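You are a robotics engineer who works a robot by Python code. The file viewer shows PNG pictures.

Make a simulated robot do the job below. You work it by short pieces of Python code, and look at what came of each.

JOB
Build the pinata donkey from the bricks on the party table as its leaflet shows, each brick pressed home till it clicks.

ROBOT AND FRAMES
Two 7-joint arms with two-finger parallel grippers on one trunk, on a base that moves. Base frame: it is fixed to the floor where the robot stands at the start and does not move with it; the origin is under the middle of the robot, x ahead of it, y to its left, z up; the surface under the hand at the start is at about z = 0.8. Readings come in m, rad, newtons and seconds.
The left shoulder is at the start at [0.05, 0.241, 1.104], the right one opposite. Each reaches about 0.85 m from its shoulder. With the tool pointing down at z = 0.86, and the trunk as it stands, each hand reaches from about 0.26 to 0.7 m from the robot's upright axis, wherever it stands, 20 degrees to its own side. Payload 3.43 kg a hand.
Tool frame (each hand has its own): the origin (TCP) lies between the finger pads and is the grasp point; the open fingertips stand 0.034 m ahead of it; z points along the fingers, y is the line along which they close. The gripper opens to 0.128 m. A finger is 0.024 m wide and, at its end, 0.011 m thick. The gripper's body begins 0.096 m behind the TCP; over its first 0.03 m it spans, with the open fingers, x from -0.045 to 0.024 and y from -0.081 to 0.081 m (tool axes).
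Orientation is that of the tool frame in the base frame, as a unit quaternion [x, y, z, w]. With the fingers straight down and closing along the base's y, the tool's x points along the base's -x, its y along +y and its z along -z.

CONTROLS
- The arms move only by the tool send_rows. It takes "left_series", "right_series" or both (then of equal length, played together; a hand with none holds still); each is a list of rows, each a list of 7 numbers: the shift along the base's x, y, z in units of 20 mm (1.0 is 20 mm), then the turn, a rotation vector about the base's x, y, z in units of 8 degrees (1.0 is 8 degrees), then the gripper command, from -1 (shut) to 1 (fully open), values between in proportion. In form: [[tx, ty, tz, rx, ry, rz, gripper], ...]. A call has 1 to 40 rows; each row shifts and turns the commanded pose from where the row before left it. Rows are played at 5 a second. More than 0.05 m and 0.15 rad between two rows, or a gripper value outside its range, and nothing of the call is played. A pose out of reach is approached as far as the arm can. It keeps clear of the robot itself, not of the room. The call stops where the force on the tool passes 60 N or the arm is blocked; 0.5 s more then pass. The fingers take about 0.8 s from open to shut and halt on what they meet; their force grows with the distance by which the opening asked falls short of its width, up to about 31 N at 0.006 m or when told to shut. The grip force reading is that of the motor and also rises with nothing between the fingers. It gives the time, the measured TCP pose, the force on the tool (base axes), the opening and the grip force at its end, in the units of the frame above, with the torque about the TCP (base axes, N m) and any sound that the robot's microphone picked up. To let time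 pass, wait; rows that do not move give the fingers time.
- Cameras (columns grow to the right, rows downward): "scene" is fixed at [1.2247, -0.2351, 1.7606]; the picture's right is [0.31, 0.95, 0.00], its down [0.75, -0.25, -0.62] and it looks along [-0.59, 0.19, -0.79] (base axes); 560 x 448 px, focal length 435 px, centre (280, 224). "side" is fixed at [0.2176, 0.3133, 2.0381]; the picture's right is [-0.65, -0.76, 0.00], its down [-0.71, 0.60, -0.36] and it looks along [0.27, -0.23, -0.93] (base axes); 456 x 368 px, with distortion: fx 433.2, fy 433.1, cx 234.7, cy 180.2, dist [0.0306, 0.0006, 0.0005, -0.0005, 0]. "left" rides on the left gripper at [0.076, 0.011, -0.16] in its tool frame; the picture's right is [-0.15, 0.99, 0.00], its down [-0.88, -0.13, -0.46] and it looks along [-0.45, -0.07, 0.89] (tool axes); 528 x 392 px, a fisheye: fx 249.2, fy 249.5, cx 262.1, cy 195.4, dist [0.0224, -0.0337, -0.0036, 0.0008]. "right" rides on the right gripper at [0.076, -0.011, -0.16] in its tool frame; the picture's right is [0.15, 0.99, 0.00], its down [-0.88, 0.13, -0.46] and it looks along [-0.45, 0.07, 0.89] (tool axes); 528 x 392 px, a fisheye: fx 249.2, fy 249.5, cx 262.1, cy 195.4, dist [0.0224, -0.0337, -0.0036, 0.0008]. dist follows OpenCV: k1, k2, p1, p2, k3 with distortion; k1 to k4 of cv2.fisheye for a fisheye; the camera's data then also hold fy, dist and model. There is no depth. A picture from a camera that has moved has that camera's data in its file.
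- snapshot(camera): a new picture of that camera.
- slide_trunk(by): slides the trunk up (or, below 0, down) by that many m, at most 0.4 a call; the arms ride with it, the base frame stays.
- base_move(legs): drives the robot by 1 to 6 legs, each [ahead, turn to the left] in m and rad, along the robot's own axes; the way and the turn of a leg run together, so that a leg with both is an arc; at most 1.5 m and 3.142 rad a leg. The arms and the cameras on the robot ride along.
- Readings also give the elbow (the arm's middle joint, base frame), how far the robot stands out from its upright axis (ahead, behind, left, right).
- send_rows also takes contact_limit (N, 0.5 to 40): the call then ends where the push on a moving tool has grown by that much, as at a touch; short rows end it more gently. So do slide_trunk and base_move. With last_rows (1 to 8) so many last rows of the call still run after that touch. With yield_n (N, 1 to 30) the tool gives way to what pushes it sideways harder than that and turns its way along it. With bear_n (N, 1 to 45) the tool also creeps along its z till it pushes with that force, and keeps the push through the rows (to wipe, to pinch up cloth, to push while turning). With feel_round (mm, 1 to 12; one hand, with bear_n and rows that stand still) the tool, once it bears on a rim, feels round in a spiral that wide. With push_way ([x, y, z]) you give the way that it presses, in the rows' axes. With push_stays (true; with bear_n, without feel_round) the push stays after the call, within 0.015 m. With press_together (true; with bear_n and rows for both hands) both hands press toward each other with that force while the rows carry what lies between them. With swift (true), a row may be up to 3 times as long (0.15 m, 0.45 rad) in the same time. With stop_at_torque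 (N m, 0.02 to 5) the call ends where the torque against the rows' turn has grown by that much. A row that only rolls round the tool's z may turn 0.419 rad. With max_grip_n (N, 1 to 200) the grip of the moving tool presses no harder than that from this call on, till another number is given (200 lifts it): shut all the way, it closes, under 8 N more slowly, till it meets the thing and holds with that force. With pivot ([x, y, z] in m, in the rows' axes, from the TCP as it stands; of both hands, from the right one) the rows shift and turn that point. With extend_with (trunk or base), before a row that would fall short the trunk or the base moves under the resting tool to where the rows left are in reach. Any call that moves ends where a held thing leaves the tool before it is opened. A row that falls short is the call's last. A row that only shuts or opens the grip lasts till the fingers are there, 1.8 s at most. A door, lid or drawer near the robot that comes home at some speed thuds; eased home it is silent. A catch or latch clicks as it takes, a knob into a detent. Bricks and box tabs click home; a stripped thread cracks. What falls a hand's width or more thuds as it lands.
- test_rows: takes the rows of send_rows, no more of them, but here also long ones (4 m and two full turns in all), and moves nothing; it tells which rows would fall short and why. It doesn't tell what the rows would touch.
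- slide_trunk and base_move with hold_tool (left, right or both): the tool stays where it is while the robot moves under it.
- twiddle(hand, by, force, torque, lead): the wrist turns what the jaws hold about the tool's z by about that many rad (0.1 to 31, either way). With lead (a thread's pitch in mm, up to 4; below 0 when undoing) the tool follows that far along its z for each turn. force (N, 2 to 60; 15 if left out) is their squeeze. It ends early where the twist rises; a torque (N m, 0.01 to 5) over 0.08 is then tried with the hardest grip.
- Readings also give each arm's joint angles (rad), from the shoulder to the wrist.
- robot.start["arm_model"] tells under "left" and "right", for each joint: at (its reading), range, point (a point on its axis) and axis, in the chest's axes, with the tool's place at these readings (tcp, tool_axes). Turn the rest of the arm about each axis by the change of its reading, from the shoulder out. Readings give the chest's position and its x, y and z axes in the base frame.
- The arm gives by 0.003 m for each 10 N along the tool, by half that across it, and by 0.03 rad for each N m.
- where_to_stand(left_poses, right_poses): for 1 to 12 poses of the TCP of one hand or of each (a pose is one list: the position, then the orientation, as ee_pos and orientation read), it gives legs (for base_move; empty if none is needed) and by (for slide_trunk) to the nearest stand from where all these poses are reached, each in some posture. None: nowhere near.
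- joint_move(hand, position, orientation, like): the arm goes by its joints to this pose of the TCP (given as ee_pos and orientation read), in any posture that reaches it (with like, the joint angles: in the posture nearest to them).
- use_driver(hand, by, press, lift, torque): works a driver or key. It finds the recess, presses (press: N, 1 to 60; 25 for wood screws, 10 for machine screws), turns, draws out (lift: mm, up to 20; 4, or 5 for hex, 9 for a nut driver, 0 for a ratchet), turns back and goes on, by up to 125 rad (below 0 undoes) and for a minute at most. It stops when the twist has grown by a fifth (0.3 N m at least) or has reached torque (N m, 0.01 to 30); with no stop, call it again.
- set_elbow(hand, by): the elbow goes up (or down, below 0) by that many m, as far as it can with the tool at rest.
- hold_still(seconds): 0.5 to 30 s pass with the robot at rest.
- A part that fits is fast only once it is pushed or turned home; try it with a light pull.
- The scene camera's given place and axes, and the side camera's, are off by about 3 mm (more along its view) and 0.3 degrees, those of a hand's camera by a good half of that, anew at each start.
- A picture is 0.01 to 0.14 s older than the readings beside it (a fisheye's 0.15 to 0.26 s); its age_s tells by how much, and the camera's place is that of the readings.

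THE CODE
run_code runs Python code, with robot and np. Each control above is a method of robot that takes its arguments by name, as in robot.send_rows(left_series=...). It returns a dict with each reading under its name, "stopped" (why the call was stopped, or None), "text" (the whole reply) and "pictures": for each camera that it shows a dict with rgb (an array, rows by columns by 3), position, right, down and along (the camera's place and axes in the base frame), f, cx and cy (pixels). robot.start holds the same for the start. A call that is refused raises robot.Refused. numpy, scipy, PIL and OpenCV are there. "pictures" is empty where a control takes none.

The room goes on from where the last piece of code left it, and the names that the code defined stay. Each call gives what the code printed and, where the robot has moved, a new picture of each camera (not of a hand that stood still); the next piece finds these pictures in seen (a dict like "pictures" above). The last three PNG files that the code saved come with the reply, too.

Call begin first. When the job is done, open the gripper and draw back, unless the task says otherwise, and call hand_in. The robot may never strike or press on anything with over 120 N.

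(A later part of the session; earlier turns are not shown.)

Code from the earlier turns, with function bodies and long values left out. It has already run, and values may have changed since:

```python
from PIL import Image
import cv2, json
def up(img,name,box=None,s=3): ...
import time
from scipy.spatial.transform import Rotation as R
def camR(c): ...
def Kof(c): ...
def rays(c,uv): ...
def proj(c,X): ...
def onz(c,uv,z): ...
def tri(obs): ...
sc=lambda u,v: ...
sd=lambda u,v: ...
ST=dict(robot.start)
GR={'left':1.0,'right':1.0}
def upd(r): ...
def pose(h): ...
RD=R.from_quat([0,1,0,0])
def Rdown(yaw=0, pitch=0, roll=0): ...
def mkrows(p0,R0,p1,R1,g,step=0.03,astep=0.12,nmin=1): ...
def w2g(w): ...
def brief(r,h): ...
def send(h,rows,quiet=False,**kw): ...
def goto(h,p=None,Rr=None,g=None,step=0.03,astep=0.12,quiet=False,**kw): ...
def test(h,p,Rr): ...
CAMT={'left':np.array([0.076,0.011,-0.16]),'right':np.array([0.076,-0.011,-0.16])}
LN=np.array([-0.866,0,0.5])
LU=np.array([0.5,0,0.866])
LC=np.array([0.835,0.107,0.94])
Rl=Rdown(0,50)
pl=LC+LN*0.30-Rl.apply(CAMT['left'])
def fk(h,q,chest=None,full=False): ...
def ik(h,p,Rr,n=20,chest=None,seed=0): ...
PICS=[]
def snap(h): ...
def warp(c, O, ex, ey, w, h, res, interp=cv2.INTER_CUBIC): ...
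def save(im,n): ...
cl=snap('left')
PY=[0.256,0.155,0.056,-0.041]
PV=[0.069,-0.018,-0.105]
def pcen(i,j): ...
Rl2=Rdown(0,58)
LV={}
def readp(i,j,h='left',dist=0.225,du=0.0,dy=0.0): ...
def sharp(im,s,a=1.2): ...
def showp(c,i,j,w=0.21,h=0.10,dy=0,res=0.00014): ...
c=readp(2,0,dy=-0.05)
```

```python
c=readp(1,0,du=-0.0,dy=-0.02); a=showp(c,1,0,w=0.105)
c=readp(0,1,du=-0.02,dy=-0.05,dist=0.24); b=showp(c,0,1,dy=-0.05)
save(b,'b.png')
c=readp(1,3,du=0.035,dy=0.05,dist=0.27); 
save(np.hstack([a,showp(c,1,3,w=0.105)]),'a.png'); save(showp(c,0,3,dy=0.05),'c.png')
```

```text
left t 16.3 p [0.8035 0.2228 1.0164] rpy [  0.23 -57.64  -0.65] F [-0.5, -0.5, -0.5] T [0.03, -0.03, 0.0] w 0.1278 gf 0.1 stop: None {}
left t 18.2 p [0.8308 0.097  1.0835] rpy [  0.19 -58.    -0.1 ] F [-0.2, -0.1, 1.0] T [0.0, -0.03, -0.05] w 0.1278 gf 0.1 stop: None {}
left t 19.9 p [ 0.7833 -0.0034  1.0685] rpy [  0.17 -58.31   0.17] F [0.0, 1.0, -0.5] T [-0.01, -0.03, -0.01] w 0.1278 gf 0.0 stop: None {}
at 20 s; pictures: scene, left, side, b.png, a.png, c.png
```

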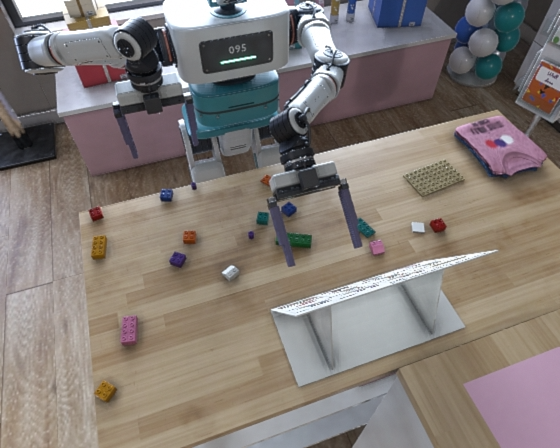

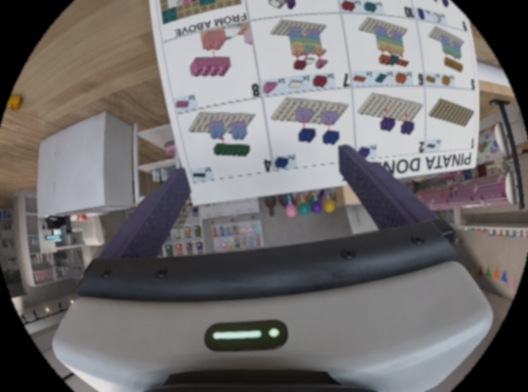

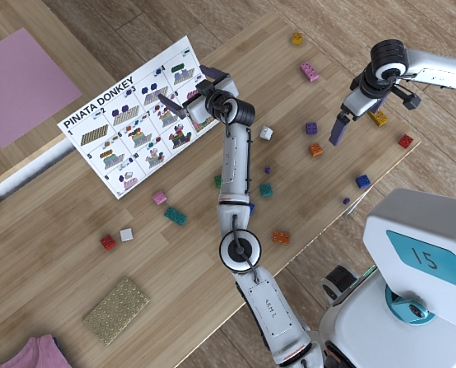

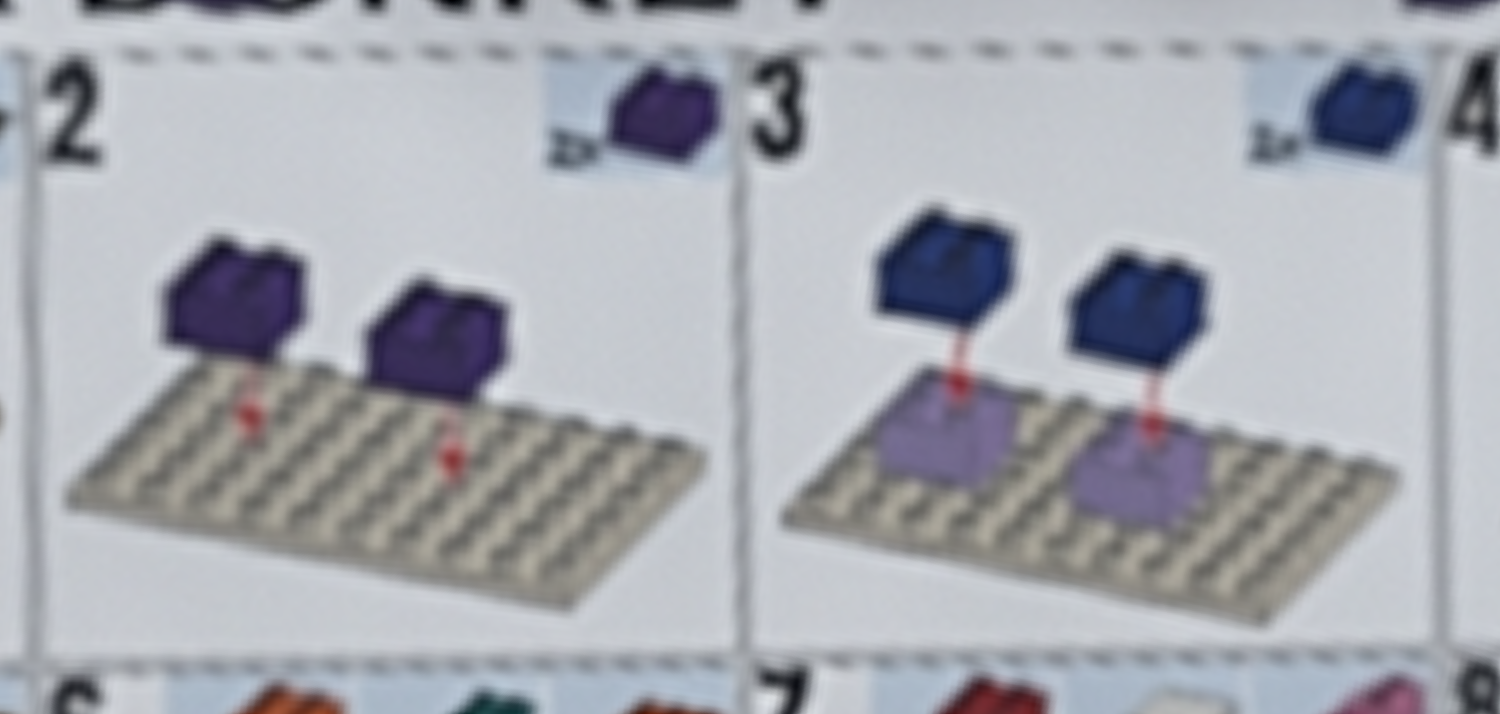

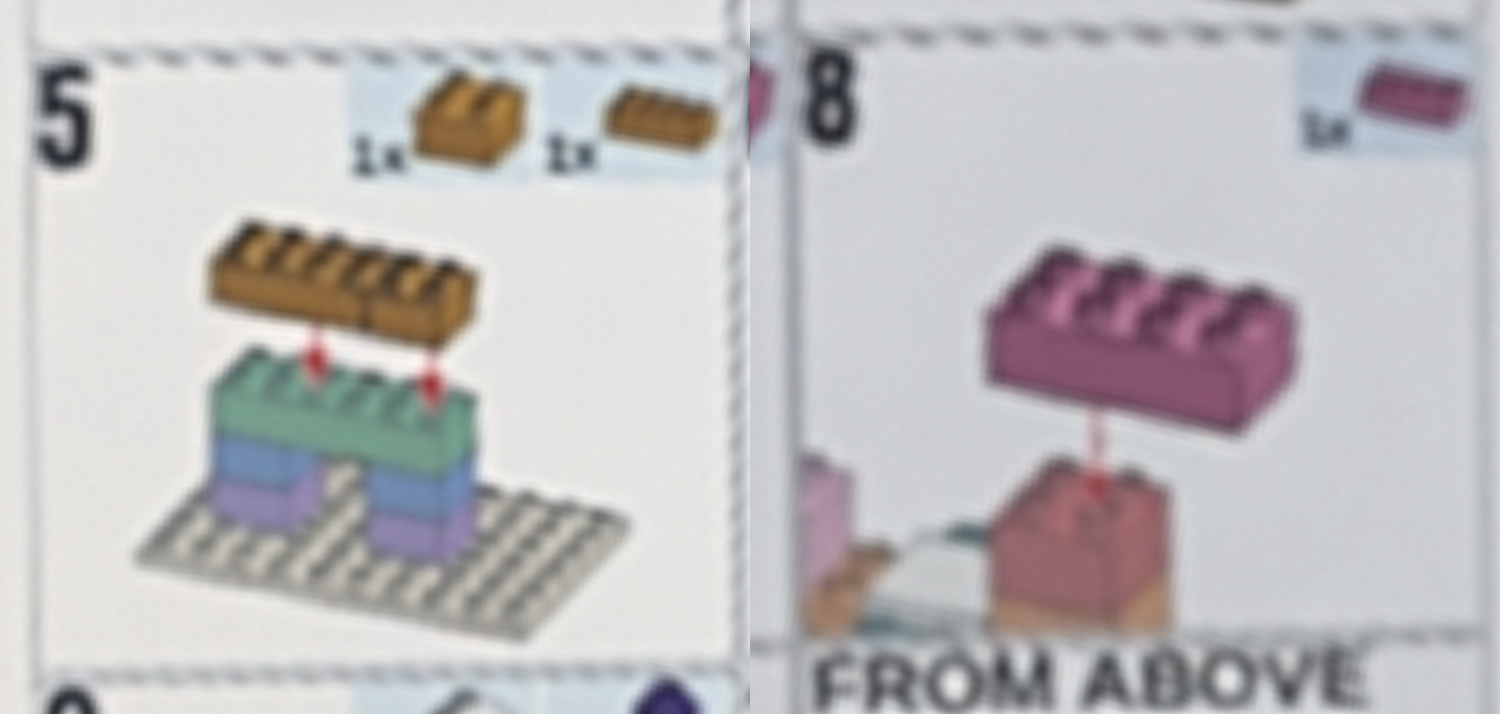

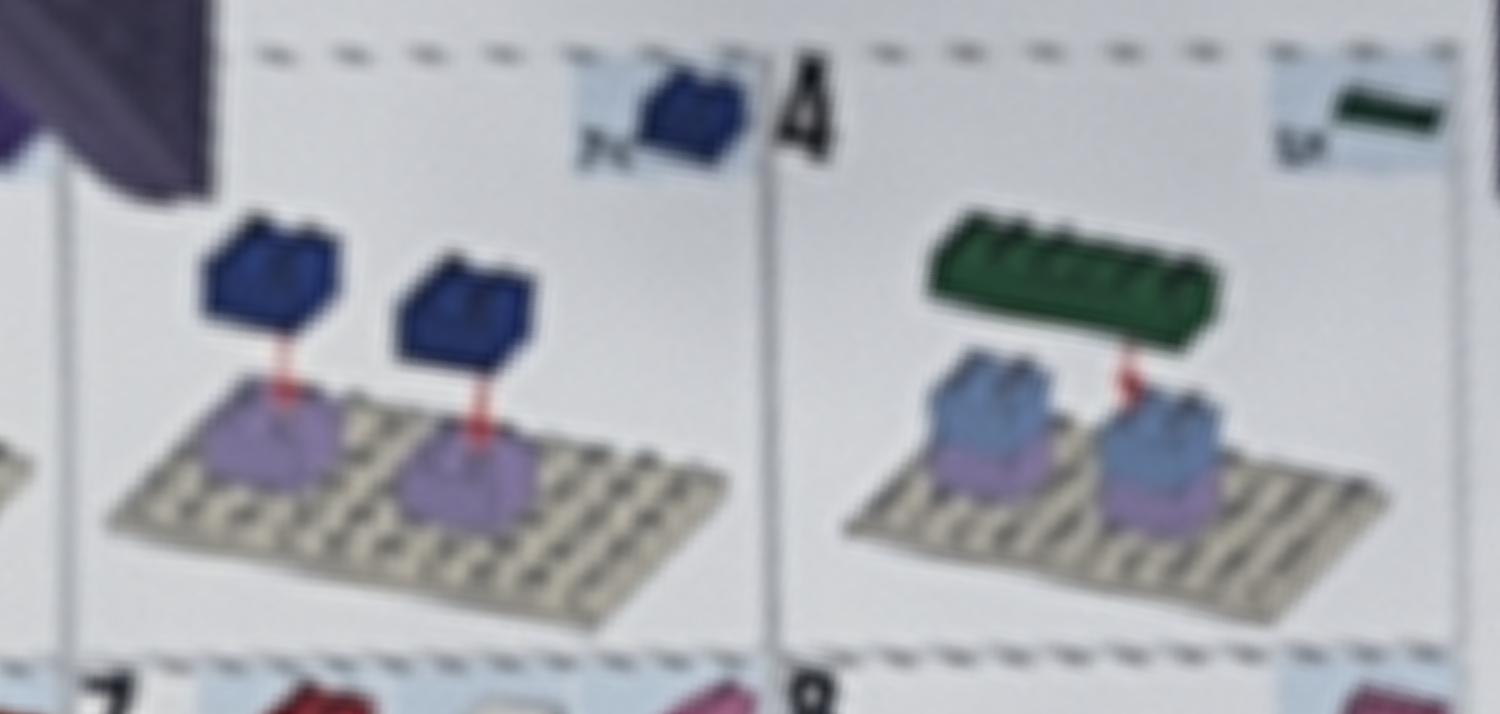

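```python
goto('left',[0.62,0.2,1.08],Rdown(0,25))
goto('left',[0.55,0.48,0.92],Rdown(0,0))
def look(h,n=3,wait=0.5):
    if wait: upd(robot.hold_still(seconds=wait))
    cs=[robot.snapshot(camera=h)['pictures'][h] for _ in range(n)]
    c=dict(cs[0]); c['rgb']=np.mean([x['rgb'].astype(np.float32) for x in cs],0)
    if h in('left','right'): c['tcp']=pose(h)
    c['hand']=h
    return c
c=look('left')
def top(c,x,y,z,w=0.2,hh=0.2,res=0.0002): return warp(c,[x,y,z],[0,-1,0],[-1,0,0],w,hh,res)
save(sharp(top(c,0.49,0.495,0.8064,0.24,0.16),4,0.8),'a.png')
print({k:v for k,v in c.items() if k!='rgb'})
p,q=c['tcp']; print(q.inv().apply(c['position']-p), q.inv().as_matrix()@camR(c))
```

```text
left t 22.7 p [0.6198 0.2025 1.0835] rpy [ -0.59 -24.96   0.01] F [-0.5, 0.4, -0.2] T [-0.01, 0.02, -0.01] w 0.1278 gf 0.1 stop: None {}
left t 25.4 p [0.5504 0.4761 0.9167] rpy [ 0.11 -0.    0.11] F [0.2, 0.2, 0.1] T [0.01, 0.0, -0.03] w 0.1278 gf 0.0 stop: None {}
{'position': array([0.4745, 0.4853, 1.076 ]), 'right': array([0.1464, 0.9892, 0.0061]), 'down': array([ 0.8804, -0.1331,  0.4552]), 'along': array([ 0.4512, -0.0613, -0.8903]), 'f': 249.2, 'cx': 262.1, 'cy': 195.4, 'fy': 249.5, 'dist': array([ 0.0224, -0.0337, -0.0036,  0.0008]), 'model': 'fisheye', 'age_s': 0.216, 'tcp': (array([0.5508, 0.4758, 0.9168]), Rotation.from_matrix(array([[-1.   , -0.002, -0.   ],
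                            [-0.002,  1.   ,  0.008],
                            [-0.   ,  0.008, -1.   ]]))), 'hand': 'left'}
[ 0.0763  0.0109 -0.1591] [[-0.1484 -0.8801 -0.451 ]
 [ 0.9889 -0.1312 -0.0693]
 [ 0.0018 -0.4563  0.8898]]
at 26 s; pictures: scene, left, side, a.png
```

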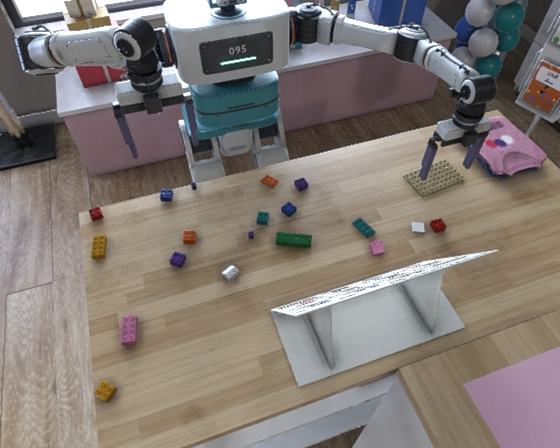

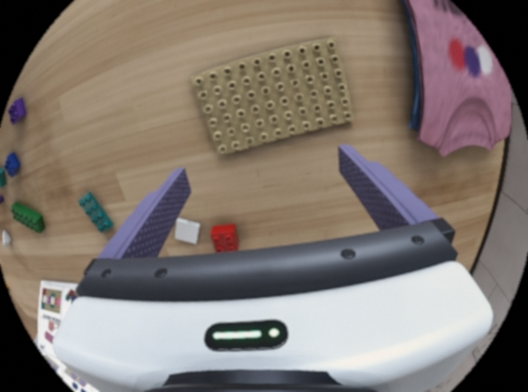

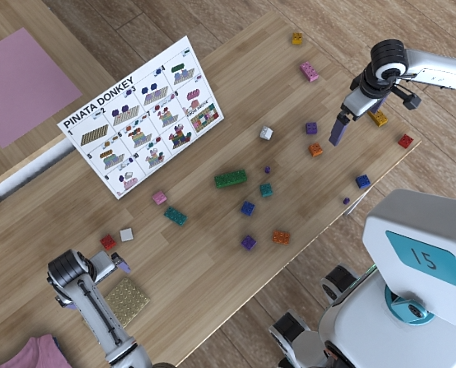

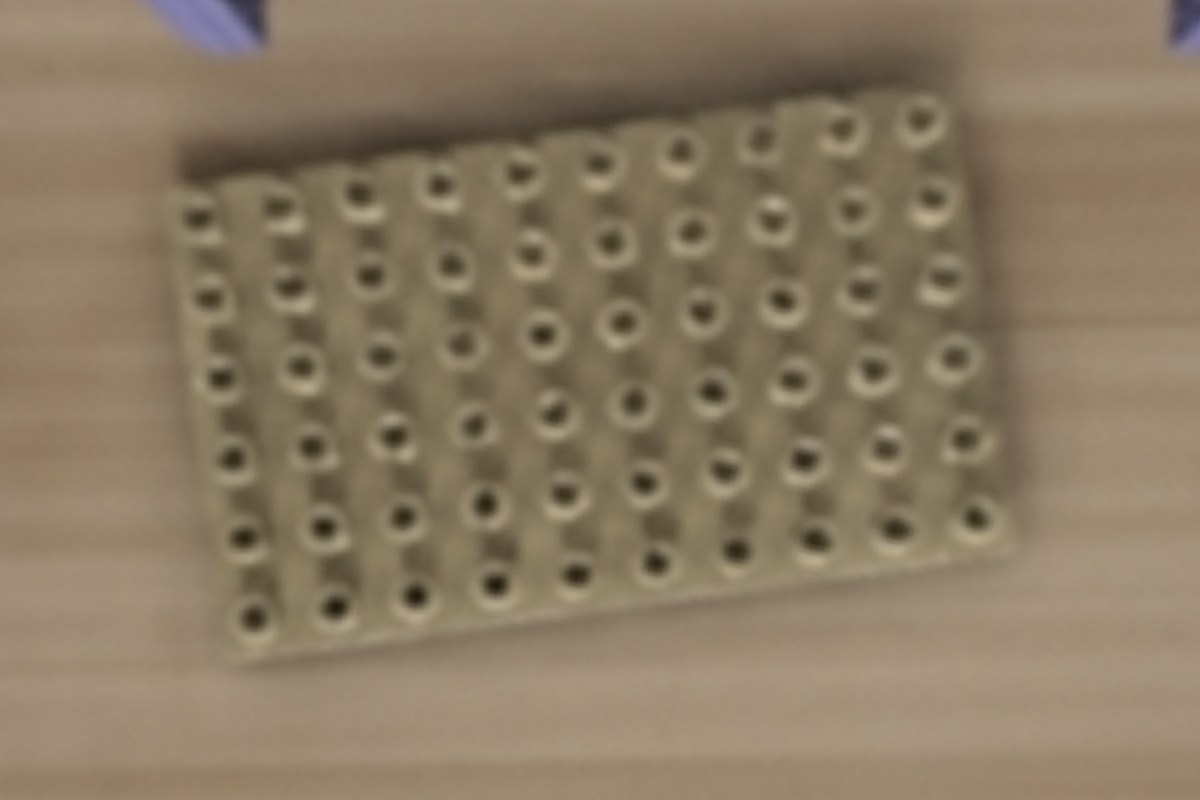

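```python
def mv(h,p=None,Rr=None,g=None,step=0.03,astep=0.12,tol=0.0006,atol=0.004,it=3,quiet=False,**kw):
    p0,R0=pose(h)
    p=p0 if p is None else np.array(p,float)
    if Rr is None:Rr=R0
    if g is None:g=GR[h]
    hist=[]
    for k in range(it):
        p0,R0=pose(h)
        rows=mkrows(p0,R0,p,Rr,g,step,astep)+[[0]*6+[g]]*2
        r=send(h,rows,quiet=True,**kw)
        p0,R0=pose(h); e=p0-p; ea=(R0*Rr.inv()).magnitude(); hist.append((np.round(e*1000,1).tolist(),round(ea,4)))
        if r['stopped'] or np.linalg.norm(e)>0.02: break
        if np.linalg.norm(e)<tol and ea<atol: break
    if not quiet: brief(r,h); print('   err',hist)
    return r
CAL={'left':[c]}
for p,Rr in [([0.52,0.495,0.88],Rdown(0)),([0.49,0.52,0.88],Rdown(90)),([0.49,0.50,0.95],Rdown(60)),([0.49,0.47,0.88],Rdown(-80))]:
    mv('left',p,Rr); CAL['left'].append(look('left')); print(ST['left_joint angles'])
save(np.hstack([top(c,0.49,0.495,0.8064,0.2,0.14,0.0005) for c in CAL['left'][1:]]),'a.png')
```

```text
left t 28.1 p [0.519  0.4953 0.8803] rpy [0.   0.11 0.11] F [1.3, -0.2, 0.3] T [0.01, 0.01, -0.02] w 0.1278 gf 0.0 stop: None {}
   err [([2.2, 0.0, -0.1], 0.0028), ([-0.9, 0.2, 0.4], 0.0028), ([-1.0, 0.3, 0.3], 0.0028)]
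[1.456, 1.045, -1.323, 1.14, 1.456, -1.681, 0.08]
left t 33.3 p [0.4897 0.5173 0.8787] rpy [ 0.24 -0.08 89.84] F [0.3, 0.0, 0.5] T [-0.03, 0.02, -0.01] w 0.1278 gf 0.1 stop: None {}
   err [([-1.5, 1.8, -0.7], 0.0089), ([0.8, 2.3, 1.7], 0.0077), ([-0.3, -2.7, -1.3], 0.0053)]
[1.438, 1.157, -1.323, 1.234, 1.478, -1.676, 1.632]
left t 36.8 p [0.4908 0.4992 0.9482] rpy [-0.02 -0.26 60.16] F [0.1, 0.2, -0.3] T [0.02, -0.01, 0.02] w 0.1278 gf 0.1 stop: None {}
   err [([0.4, 0.7, 0.5], 0.0057), ([-0.3, -0.2, 2.2], 0.0053), ([0.8, -0.8, -1.8], 0.0053)]
[1.557, 1.127, -1.267, 1.26, 1.47, -1.843, 1.164]
left t 43.4 p [0.4893 0.4709 0.8804] rpy [ -0.13   0.34 -80.1 ] F [-0.7, 0.0, -0.7] T [-0.01, 0.03, 0.0] w 0.1278 gf 0.1 stop: None {}
   err [([0.0, -1.0, -0.4], 0.0118), ([0.4, 1.4, 0.2], 0.0083), ([-0.7, 0.9, 0.4], 0.0065)]
[1.374, 1.145, -1.267, 1.384, 1.463, -1.679, -1.176]
at 44 s; pictures: scene, left, side, a.png
```

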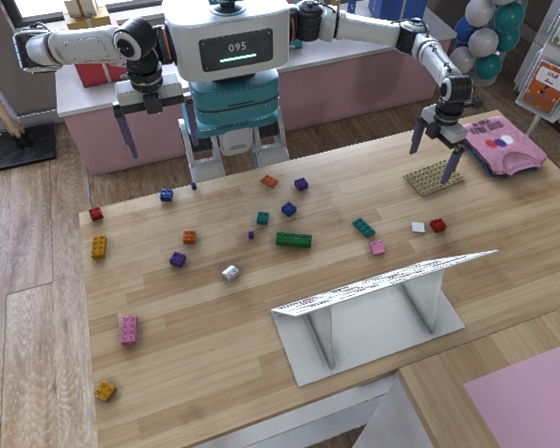

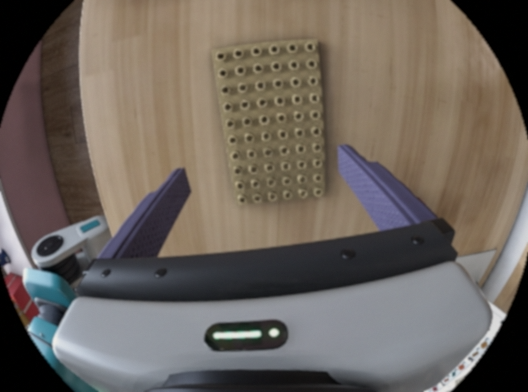

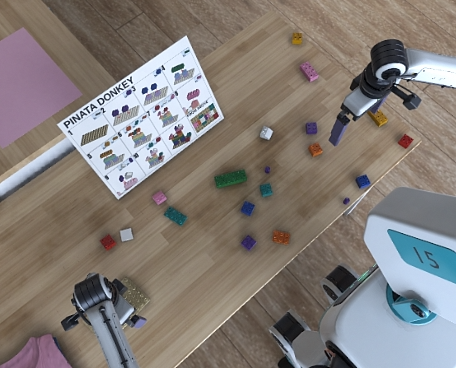

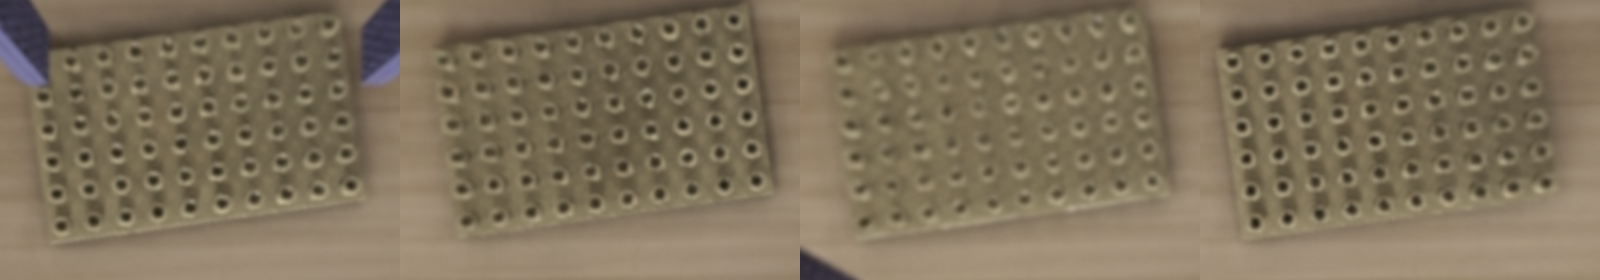

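```python
def pr(h,tag=''):
    p,q=pose(h); print(tag,ST['clock'],p*1000,np.round((q*RD.inv()).as_euler('xyz',degrees=True),2),ST['chest position'])
h='left'; pr(h,'now')
for k in range(2): upd(robot.hold_still(seconds=1.0)); pr(h,'hold')
for k in range(2): send(h,[[0]*6+[1]]*2,quiet=True); pr(h,'zero')
for k in range(4): send(h,[[0.025,0,0,0,0,0,1]],quiet=True); pr(h,'+.5x')
for k in range(4): send(h,[[-0.025,0,0,0,0,0,1]],quiet=True); pr(h,'-.5x')
send(h,[[0,0,0.5,0,0,0,1]]*2,quiet=True); pr(h,'+20z')
for k in range(3): upd(robot.hold_still(seconds=1.0)); pr(h,'hold')
send(h,[[0,0,-0.25,0,0,0,1]]*4,quiet=True); pr(h,'-20z')
for k in range(3): send(h,[[0]*6+[1]]*3,quiet=True); pr(h,'zero')
```

```text
now 43.9 [489.3 470.9 880.5] [ -0.13   0.34 -80.1 ] [-0.0002, 0.0013, 1.109]
hold 44.9 [489.3 470.9 880.5] [ -0.13   0.34 -80.1 ] [-0.0002, 0.0013, 1.109]
hold 45.9 [489.3 470.9 880.5] [ -0.13   0.34 -80.1 ] [-0.0002, 0.0013, 1.109]
zero 46.4 [489.3 470.9 880.5] [ -0.13   0.34 -80.1 ] [-0.0002, 0.0013, 1.109]
zero 46.9 [489.3 470.9 880.5] [ -0.13   0.34 -80.1 ] [-0.0002, 0.0013, 1.109]
+.5x 47.3 [489.9 469.2 880.7] [ -0.13   0.34 -80.1 ] [-0.0002, 0.0013, 1.109]
+.5x 47.8 [490.4 469.9 880.5] [ -0.13   0.34 -80.1 ] [-0.0002, 0.0013, 1.109]
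+.5x 48.2 [490.4 468.5 880.2] [ -0.13   0.34 -80.1 ] [-0.0002, 0.0013, 1.109]
+.5x 48.9 [492.7 471.5 880. ] [ -0.13   0.34 -80.02] [-0.0001, 0.0013, 1.109]
-.5x 49.2 [492.2 471.1 880.1] [ -0.13   0.34 -80.1 ] [-0.0002, 0.0013, 1.109]
-.5x 49.6 [490.1 471.3 880.1] [ -0.13   0.34 -80.1 ] [-0.0002, 0.0013, 1.109]
-.5x 50.0 [491.  469.4 880.2] [ -0.13   0.34 -80.1 ] [-0.0002, 0.0013, 1.109]
-.5x 50.3 [490.9 469.5 880.1] [ -0.13   0.34 -80.1 ] [-0.0002, 0.0013, 1.109]
+20z 51.1 [489.3 469.7 900.1] [ -0.13   0.34 -80.1 ] [-0.0002, 0.0013, 1.109]
hold 52.1 [489.5 469.5 900. ] [ -0.13   0.34 -80.1 ] [-0.0002, 0.0013, 1.109]
hold 53.1 [489.5 469.5 900. ] [ -0.13   0.34 -80.1 ] [-0.0002, 0.0013, 1.109]
hold 54.1 [489.5 469.6 900. ] [ -0.13   0.34 -80.1 ] [-0.0002, 0.0013, 1.109]
-20z 55.2 [489.4 469.7 881.3] [ -0.13   0.34 -80.1 ] [-0.0002, 0.0013, 1.109]
zero 55.8 [489.2 469.7 881.4] [ -0.13   0.34 -80.1 ] [-0.0002, 0.0013, 1.109]
zero 56.5 [489.2 469.8 881.4] [ -0.13   0.34 -80.1 ] [-0.0002, 0.0013, 1.109]
zero 57.2 [489.3 469.7 881.4] [ -0.13   0.34 -80.1 ] [-0.0002, 0.0013, 1.109]
at 57 s; pictures: scene, side
```

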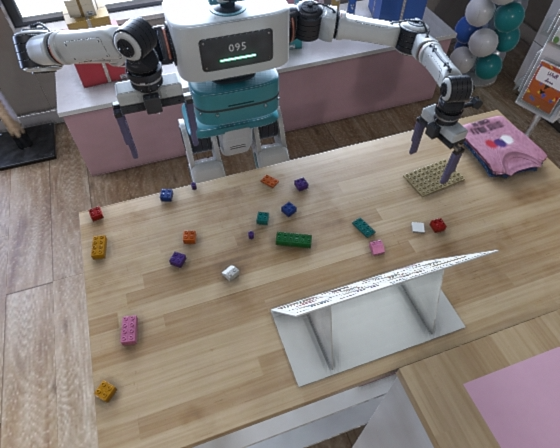

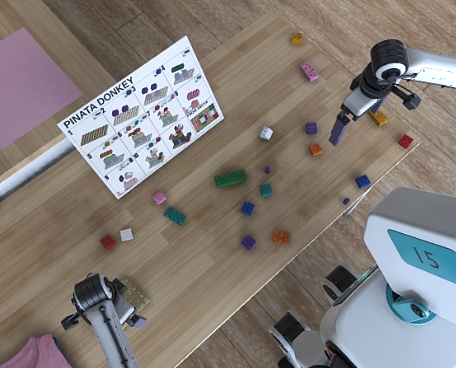

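```python
CMD={}
def resync(h): CMD[h]=pose(h)
resync('left'); resync('right')
CMD['left']=(np.array([0.4895,0.4698,0.8803]),Rdown(-80))
OFF={'left':[], 'right':[]}
def send(h,rows,quiet=False,**kw):
    r=None
    for i in range(0,len(rows),40):
        rr=[[float(x) for x in row] for row in rows[i:i+40]]
        r=upd(robot.send_rows(**{h+'_series':rr},**kw))
        p,q=CMD[h]
        for row in rr:
            p=p+np.array(row[:3])*0.02; q=R.from_rotvec(np.array(row[3:6])*np.radians(8))*q
        CMD[h]=(p,q); GR[h]=rr[-1][6]
        for ln in r['text'].split('\n'):
            if not any(ln.startswith(s) for s in('clock','left_','right_','trunk travel','robot x','stands out','chest','left joints allow','right joints allow')): print('   >>',ln)
        if r['stopped']: resync(h); break
    if not quiet or r['stopped']: brief(r,h)
    return r
def mv(h,p=None,Rr=None,g=None,step=0.03,astep=0.12,settle=2,quiet=False,**kw):
    p0,R0=CMD[h]
    p=p0 if p is None else np.array(p,float)
    if Rr is None:Rr=R0
    if g is None:g=GR[h]
    r=send(h,mkrows(p0,R0,p,Rr,g,step,astep)+[[0]*6+[g]]*settle,quiet=quiet,**kw)
    e=pose(h)[0]-CMD[h][0]; ea=(pose(h)[1]*CMD[h][1].inv()).as_rotvec()
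    OFF[h].append(np.r_[e,ea])
    if not quiet or np.linalg.norm(e)>0.004 or np.linalg.norm(ea)>0.02: print('   meas-cmd mm',np.round(e*1000,1),'deg',np.round(np.degrees(ea),2))
    return r
def test(h,p,Rr):
    p0,R0=CMD[h]
    r=robot.test_rows(**{h+'_series':[[float(x) for x in row] for row in mkrows(p0,R0,p,Rr,GR[h],0.04,0.14)]})
    print(r['text']); return 'every row' in r['text']
mv('left',[0.49,0.47,1.0],Rdown(0))
mv('right',[0.52,-0.27,0.87],RD)
cr=look('right')
up(cr['rgb'].astype(np.uint8),'a.png',(160,60,380,240),6)
print(ST['right_joint angles'])
import os; print(os.cpu_count())
try:
    import numba; print('numba')
except Exception as e: print(e)
```

```text
left t 60.2 p [0.4907 0.4713 1.001 ] rpy [-0.34  0.11  0.11] F [0.3, 0.4, 0.1] T [0.0, -0.01, 0.02] w 0.1278 gf 0.1 stop: None {}
   meas-cmd mm [0.7 1.3 1. ] deg [-0.34  0.11  0.11]
right t 62.6 p [ 0.5194 -0.2673  0.8715] rpy [0.   0.23 0.  ] F [1.3, 0.2, 0.8] T [0.01, -0.01, -0.01] w 0.128 gf 0.1 stop: None {}
   meas-cmd mm [-0.6  2.7  1.5] deg [0.   0.23 0.  ]
[1.768, 0.78, -1.866, 1.518, -1.421, 1.424, -2.435]
2
No module named 'numba'
at 63 s; pictures: scene, right, left, side, a.png
```

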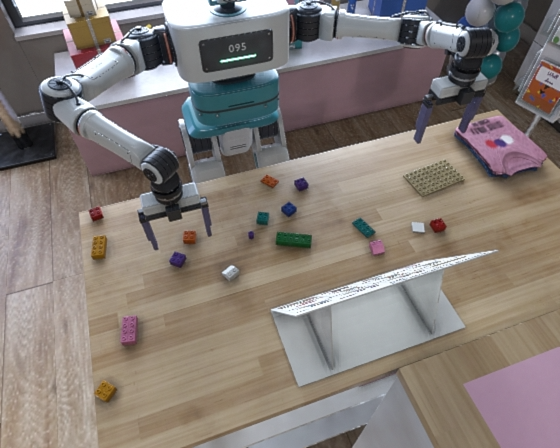

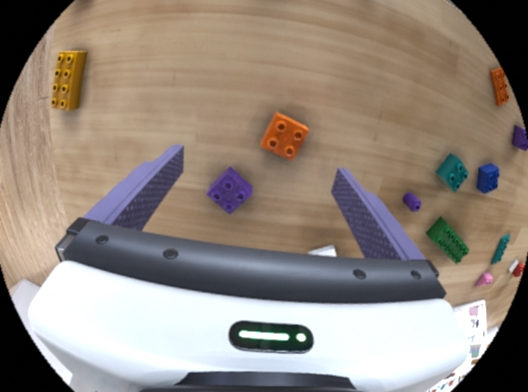

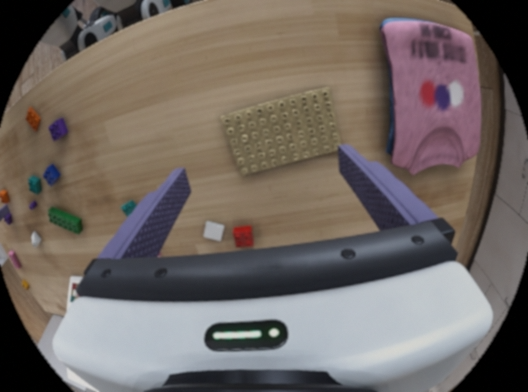

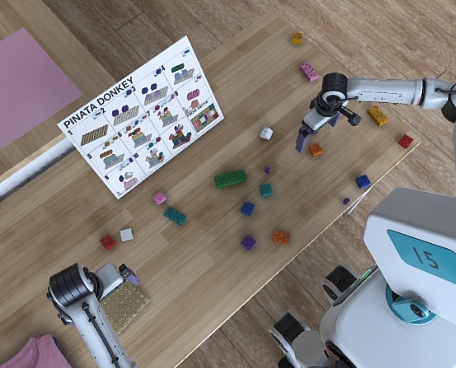

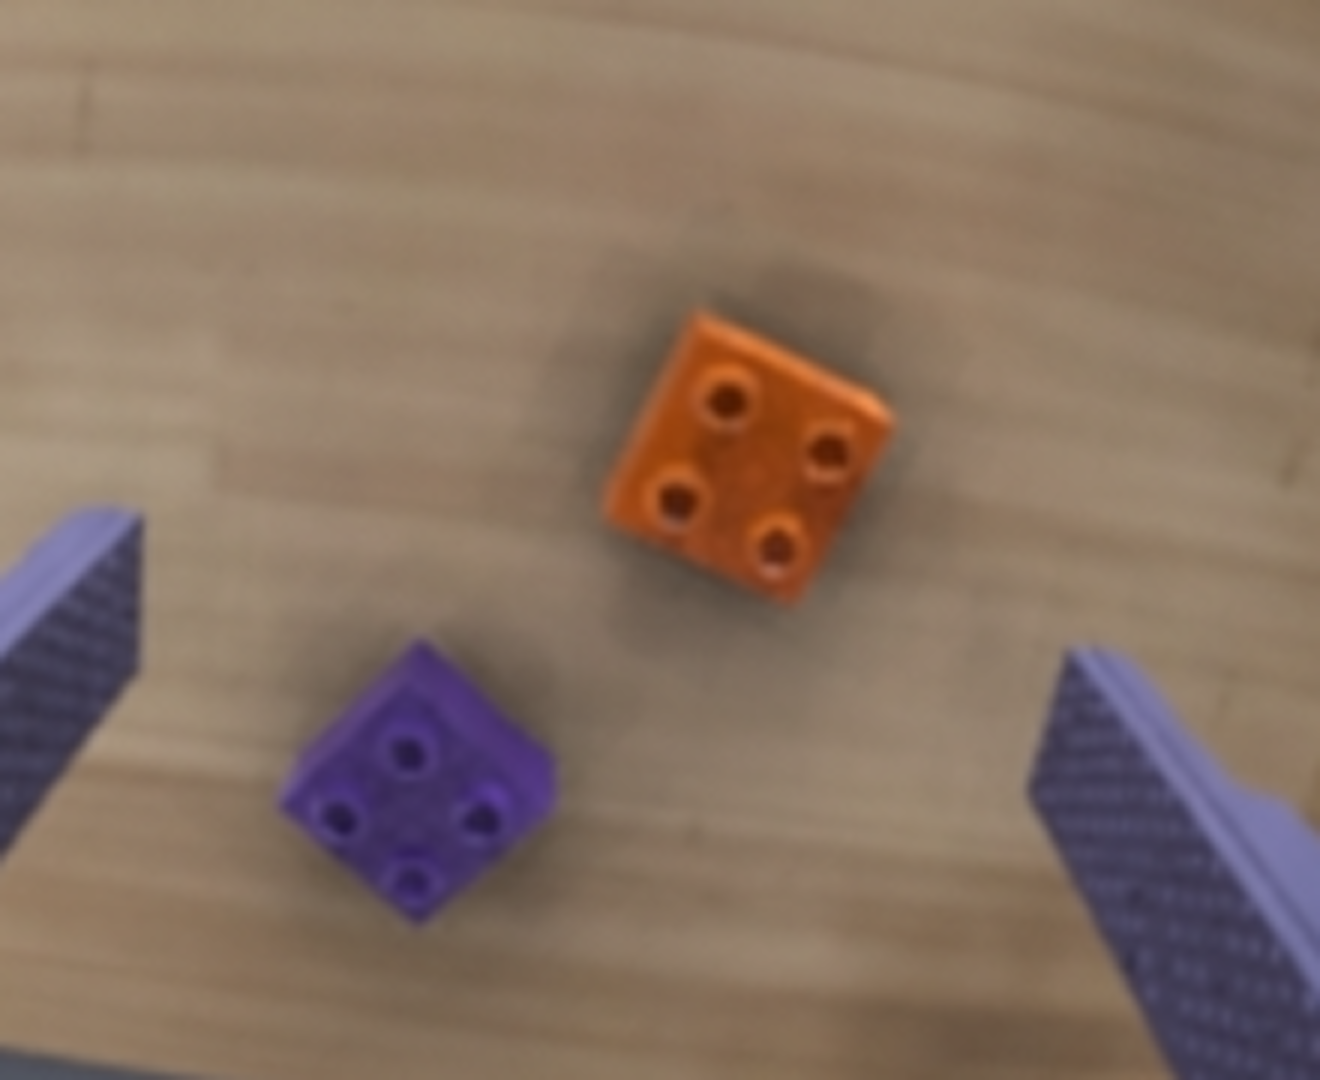

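```python
lib=r'''
import numpy as np, cv2
from scipy.spatial.transform import Rotation as R
PIT=0.016; HB=0.0192; HP=0.0064
DIM=dict(rs=0.0048,ri=0.003,hs=0.0040,gap=0.0001)
def subdiv(P,seg=0.012):
    out=[]
    for a,b in zip(P,np.roll(P,-1,0)):
        n=max(1,int(np.linalg.norm(b-a)/seg+.99)); out+= [a+(b-a)*k/n for k in range(n)]
    return np.array(out)
AN=np.linspace(0,2*np.pi,16,endpoint=False); CIR=np.c_[np.cos(AN),np.sin(AN),0*AN]*1.013
def part(name,nx,ny,h,kind='brick',at=(0,0,0),yaw=0):
    # local origin: middle of the underside. slope falls toward +x
    a=nx*PIT/2-DIM['gap']; b=ny*PIT/2-DIM['gap']; F=[]
    st=[((i-(nx-1)/2)*PIT,(j-(ny-1)/2)*PIT,h) for i in range(nx) for j in range(ny)]
    if kind=='tile': st=[]
    if kind=='round':
        an=np.linspace(0,2*np.pi,17); c=np.c_[np.cos(an),np.sin(an),0*an]*a*1.01
        for k in range(16):
            F.append((np.array([c[k],c[k+1],c[k+1]+[0,0,h],c[k]+[0,0,h]]),(c[k]+c[k+1])/2/a,'s%d'%(k//2)))
        F.append((c[:16]+[0,0,h],np.array([0,0,1.]),'top'))
    else:
        if kind=='slope':
            lip=DIM.get('lip',0.0034); prof=[(-a,0),(a,0),(a,lip),(0,h),(-a,h)]; st=[s for s in st if s[0]<0]; nm=['bot','xp','sl','top','xm']
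        else: prof=[(-a,0),(a,0),(a,h),(-a,h)]; nm=['bot','xp','top','xm']
        F.append((np.array([(x,-b,z) for x,z in prof]),np.array([0,-1.,0]),'ym'))
        F.append((np.array([(x,b,z) for x,z in prof]),np.array([0,1.,0]),'yp'))
        for k in range(len(prof)):
            (x0,z0),(x1,z1)=prof[k],prof[(k+1)%len(prof)]; n=np.array([z1-z0,0,-(x1-x0)]); n/=np.linalg.norm(n)
            F.append((np.array([(x0,-b,z0),(x1,-b,z1),(x1,b,z1),(x0,b,z0)]),n,nm[k]))
    Rz=R.from_euler('z',yaw,degrees=True).as_matrix(); at=np.array(at,float)
    F=[(subdiv(P)@Rz.T+at,Rz@n,l) for P,n,l in F]
    st=np.array(st).reshape(-1,3)@Rz.T+at
    return dict(name=name,F=F,st=st,c=at,h=h)
def polys(c,parts,Rm,t,proj):
    out=[]; cl=Rm.T@(c['position']-t)
    for o in sorted(parts,key=lambda o:(round(o['c'][2],4),-np.linalg.norm((o['c']-cl)[:2]))):
        for P,n,l in o['F']:
            if n@(cl-P[0])>0: out.append((proj(c,P@Rm.T+t),o['name']+'.'+l))
        if len(o['st']):
            s=o['st'][:,None,:]; up=np.array([0,0,DIM['hs']])
            A=proj(c,np.stack([s+CIR*DIM['rs'],s+CIR*DIM['rs']+up,s+CIR*DIM['ri']+up],1)@Rm.T+t)
            for k in range(len(A)):
                out.append((cv2.convexHull(A[k,:2].reshape(-1,2).astype(np.float32))[:,0],o['name']+'.ss'))
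                out.append((A[k,1],o['name']+'.sr')); out.append((A[k,2],o['name']+'.sh'))
    return out
def raster(pl,roi,labs,S=6):
    x0,y0,x1,y1=roi; im=np.zeros(((y1-y0)*S,(x1-x0)*S),np.uint8)
    for P,l in pl:
        if l not in labs: labs[l]=len(labs)
        q=np.round((((P-[x0,y0])+.5)*S-.5)*16).astype(np.int32)
        cv2.fillPoly(im,[q],labs[l],8,4)
    return im
def fingers(c,tcp,w,proj,grow=0.0):
    p,q=tcp; out=[]
    for s in(-1,1):
        pts=[]
        for z,th in[(0.034+grow,0.011),(0.0,0.014),(-0.03,0.018),(-0.06,0.022),(-0.096,0.026)]:
            for x in(-0.012-grow,0.012+grow):
                for y in(w/2-grow,w/2+th+grow): pts.append([x,s*y,z])
        out.append(cv2.convexHull(proj(c,q.apply(pts)+p).astype(np.float32))[:,0])
    return out
class Grp:
    def __init__(s,parts,t,Rr,free='',prior=None):
        s.parts=parts; s.t=np.array(t,float); s.R=Rr; s.free=free; s.prior=prior or {}
    def pose(s,d):
        v=np.zeros(6)
        for k,ch in enumerate(s.free): v['xyzabc'.index(ch)]=d[k]
        return R.from_rotvec(v[3:]*0.02)*s.R, s.t+v[:3]*0.001
    def yaw(s): return s.R.as_euler('xyz',degrees=True)[2]
def allpolys(c,G,x,proj):
    pl=[];k=0
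    for g in G:
        Rr,t=g.pose(x[k:k+len(g.free)]); k+=len(g.free); pl+=polys(c,g.parts,Rr.as_matrix(),t,proj)
    return pl
WC=np.array([[.3,.3,.3],[.8,-.8,0],[.4,.4,-.8]],np.float32)
def fit(c,G,proj,mask=None,psf=1.0,sched=((2.5,8,3),(1.0,4,3),(0,3,4)),S=5,pad=7,roi=None):
    n=sum(len(g.free) for g in G); x=np.zeros(n); H,W=c['rgb'].shape[:2]
    if roi is None:
        A=np.vstack([P for g in G if g.free for P,_ in polys(c,g.parts,g.R.as_matrix(),g.t,proj)])
        roi=(max(0,int(A[:,0].min())-pad),max(0,int(A[:,1].min())-pad),min(W,int(A[:,0].max())+pad+1),min(H,int(A[:,1].max())+pad+1))
    x0,y0,x1,y1=roi; h,w=y1-y0,x1-x0
    I=c['rgb'][y0:y1,x0:x1].astype(np.float32)@WC.T
    M=np.ones((h,w),np.float32) if mask is None else mask[y0:y1,x0:x1].astype(np.float32)
    pix=(np.arange(h*S)[:,None]//S)*w+np.arange(w*S)[None]//S
    def gb(a,s): return cv2.GaussianBlur(a,(0,0),s,borderType=cv2.BORDER_REPLICATE).reshape(a.shape) if s>0 else a
    pw=np.array([1/g.prior[ch] if ch in g.prior else 0.02 for g in G for ch in g.free]); 
    for ex,hp,nit in sched:
        m3=M[...,None]; n1=gb(m3,ex)+1e-4; n2=gb(m3,hp)+1e-4
        def filt(a): a=a*m3; return (gb(a,ex)/n1-0.95*gb(a,hp)/n2)*m3
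        If=filt(I); wt=M.copy()
        for it in range(nit):
            labs={'bg':0}; lab=raster(allpolys(c,G,x,proj),roi,labs,S); L=len(labs)
            cov=(np.bincount((pix*L+lab).ravel(),minlength=h*w*L).reshape(h,w,L)/S/S).astype(np.float32)
            cov=gb(cov,psf); B=filt(cov).reshape(-1,L); sw=wt.ravel()[:,None]
            cm=(cov*m3).reshape(-1,L); c0=(cm.T@I.reshape(-1,3)+1e-3*I.mean((0,1)))/(cm.sum(0)[:,None]+1e-3)
            lam=0.03
            col=np.linalg.solve((B*sw).T@B+lam*np.eye(L),(B*sw).T@If.reshape(-1,3)+lam*c0)
            res=If.reshape(-1,3)-B@col; e=np.linalg.norm(res,axis=1); sg=max(1.5,2*np.median(e[M.ravel()>0]))
            wt=(M.ravel()/(1+(e/sg/1.5)**2)).reshape(h,w).astype(np.float32); sw=np.sqrt(wt.ravel())[:,None]
            def model(xx):
                lb=dict(labs); l2=raster(allpolys(c,G,xx,proj),roi,lb,S)
                cc=np.vstack([col,np.tile(col[1:].mean(0),(len(lb)-L+1,1))]).astype(np.float32)
                return filt(gb(cv2.resize(cc[l2],(w,h),interpolation=cv2.INTER_AREA),psf)).reshape(-1,3)
            if n==0: break
            J=[]
            for k in range(n):
                d=np.zeros(n); d[k]=0.4; Jk=(model(x+d)-model(x-d))/0.8
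                Bw=B*sw; Jk=Jk*sw; Jk=Jk-Bw@np.linalg.solve(Bw.T@Bw+lam*np.eye(L),Bw.T@Jk); J.append(Jk.ravel())
            J=np.array(J).T/(sg*2); rr=(res*sw).ravel()/(sg*2)
            Hs=J.T@J+np.diag(pw**2); dx=np.linalg.solve(Hs,J.T@rr-pw**2*x)
            dx*=1.3; mx=np.abs(dx).max()
            if mx>3: dx*=3/mx
            x=x+dx
            if mx<0.03: break
    k=0
    for g in G: g.R,g.t=g.pose(x[k:k+len(g.free)]); k+=len(g.free)
    cost=float(np.sqrt((np.minimum(e,25)**2*M.ravel()).sum()/M.sum()))
    return dict(roi=roi,cost=cost,sd=np.sqrt(np.diag(np.linalg.inv(Hs))) if n else None,x=x,model=(cov.reshape(-1,L)@col).reshape(h,w,3)@np.linalg.inv(WC).T)
def overlay(c,G,proj,roi,s=6,mask=None,both=True):
    x0,y0,x1,y1=roi
    im=cv2.resize(np.clip(c['rgb'][y0:y1,x0:x1],0,255).astype(np.uint8),None,fx=s,fy=s,interpolation=cv2.INTER_CUBIC)
    labs={'bg':0}; pl=allpolys(c,[Grp(g.parts,g.t,g.R) for g in G],np.zeros(0),proj)
    lab=raster([(P,l) for P,l in pl if not l.endswith('.ss')],roi,labs,s)
    ed=np.zeros(lab.shape,bool); ed[:-1]|=lab[:-1]!=lab[1:]; ed[:,:-1]|=lab[:,:-1]!=lab[:,1:]
    o=im.copy(); o[ed]=(0.3*o[ed]+0.7*np.array([0,255,255])).astype(np.uint8)
    if mask is not None:
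        m=cv2.resize(mask[y0:y1,x0:x1].astype(np.uint8),None,fx=s,fy=s,interpolation=cv2.INTER_NEAREST)==0; o[m]=o[m]//2
    return np.hstack([im,o]) if both else o
'''
open('blib.py','w').write(lib); exec(lib)
def Rz(a): return R.from_euler('z',a,degrees=True)
def fmask(c,w,dil=2):
    m=np.ones(c['rgb'].shape[:2],np.uint8)
    for Pp in fingers(c,c['tcp'],w,proj,0.001): cv2.fillPoly(m,[np.round(Pp).astype(np.int32)],0)
    m=cv2.erode(m,np.ones((2*dil+1,2*dil+1),np.uint8))
    yy,xx=np.mgrid[:392,:528]
    edge=(250-0.125*(xx-264)) if c['hand']=='left' else (250+0.125*(xx-264))
    m[yy>edge-8]=0
    return m
t0=time.time()
c=CAL['left'][4]
g=Grp([part('base',10,6,HP)],[0.495,0.496,0.80],Rz(97.7),'xyzc')
m=fmask(c,0.128)
f=fit(c,[g],proj,m,psf=1.1); print(time.time()-t0,g.t,g.yaw(),f['cost'],f['sd'],f['x'])
save(overlay(c,[g],proj,f['roi'],5,m),'a.png')
g2=Grp([part('o',2,2,HB)],[0.482,-0.251,0.80],Rz(-17),'xyzc'); m=fmask(cr,0.128)
f=fit(cr,[g2],proj,m,psf=0.9); print(time.time()-t0,g2.t,g2.yaw(),f['cost'],f['sd'],f['x'])
save(overlay(cr,[g2],proj,f['roi'],8,m),'b.png')
```

```text
2.0804452896118164 [0.4978 0.4932 0.8013] 98.09349082716808 8.629262101328488 [0.107  0.1459 0.4258 0.1015] [ 2.764  -2.8048  1.31    0.3434]
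2.8907151222229004 [ 0.4902 -0.2525  0.8095] -16.952165164936975 7.099964525721299 [0.0971 0.0935 0.4075 0.2237] [ 8.2232 -1.4859  9.4762  0.0417]
at 63 s; pictures: a.png, b.png
```

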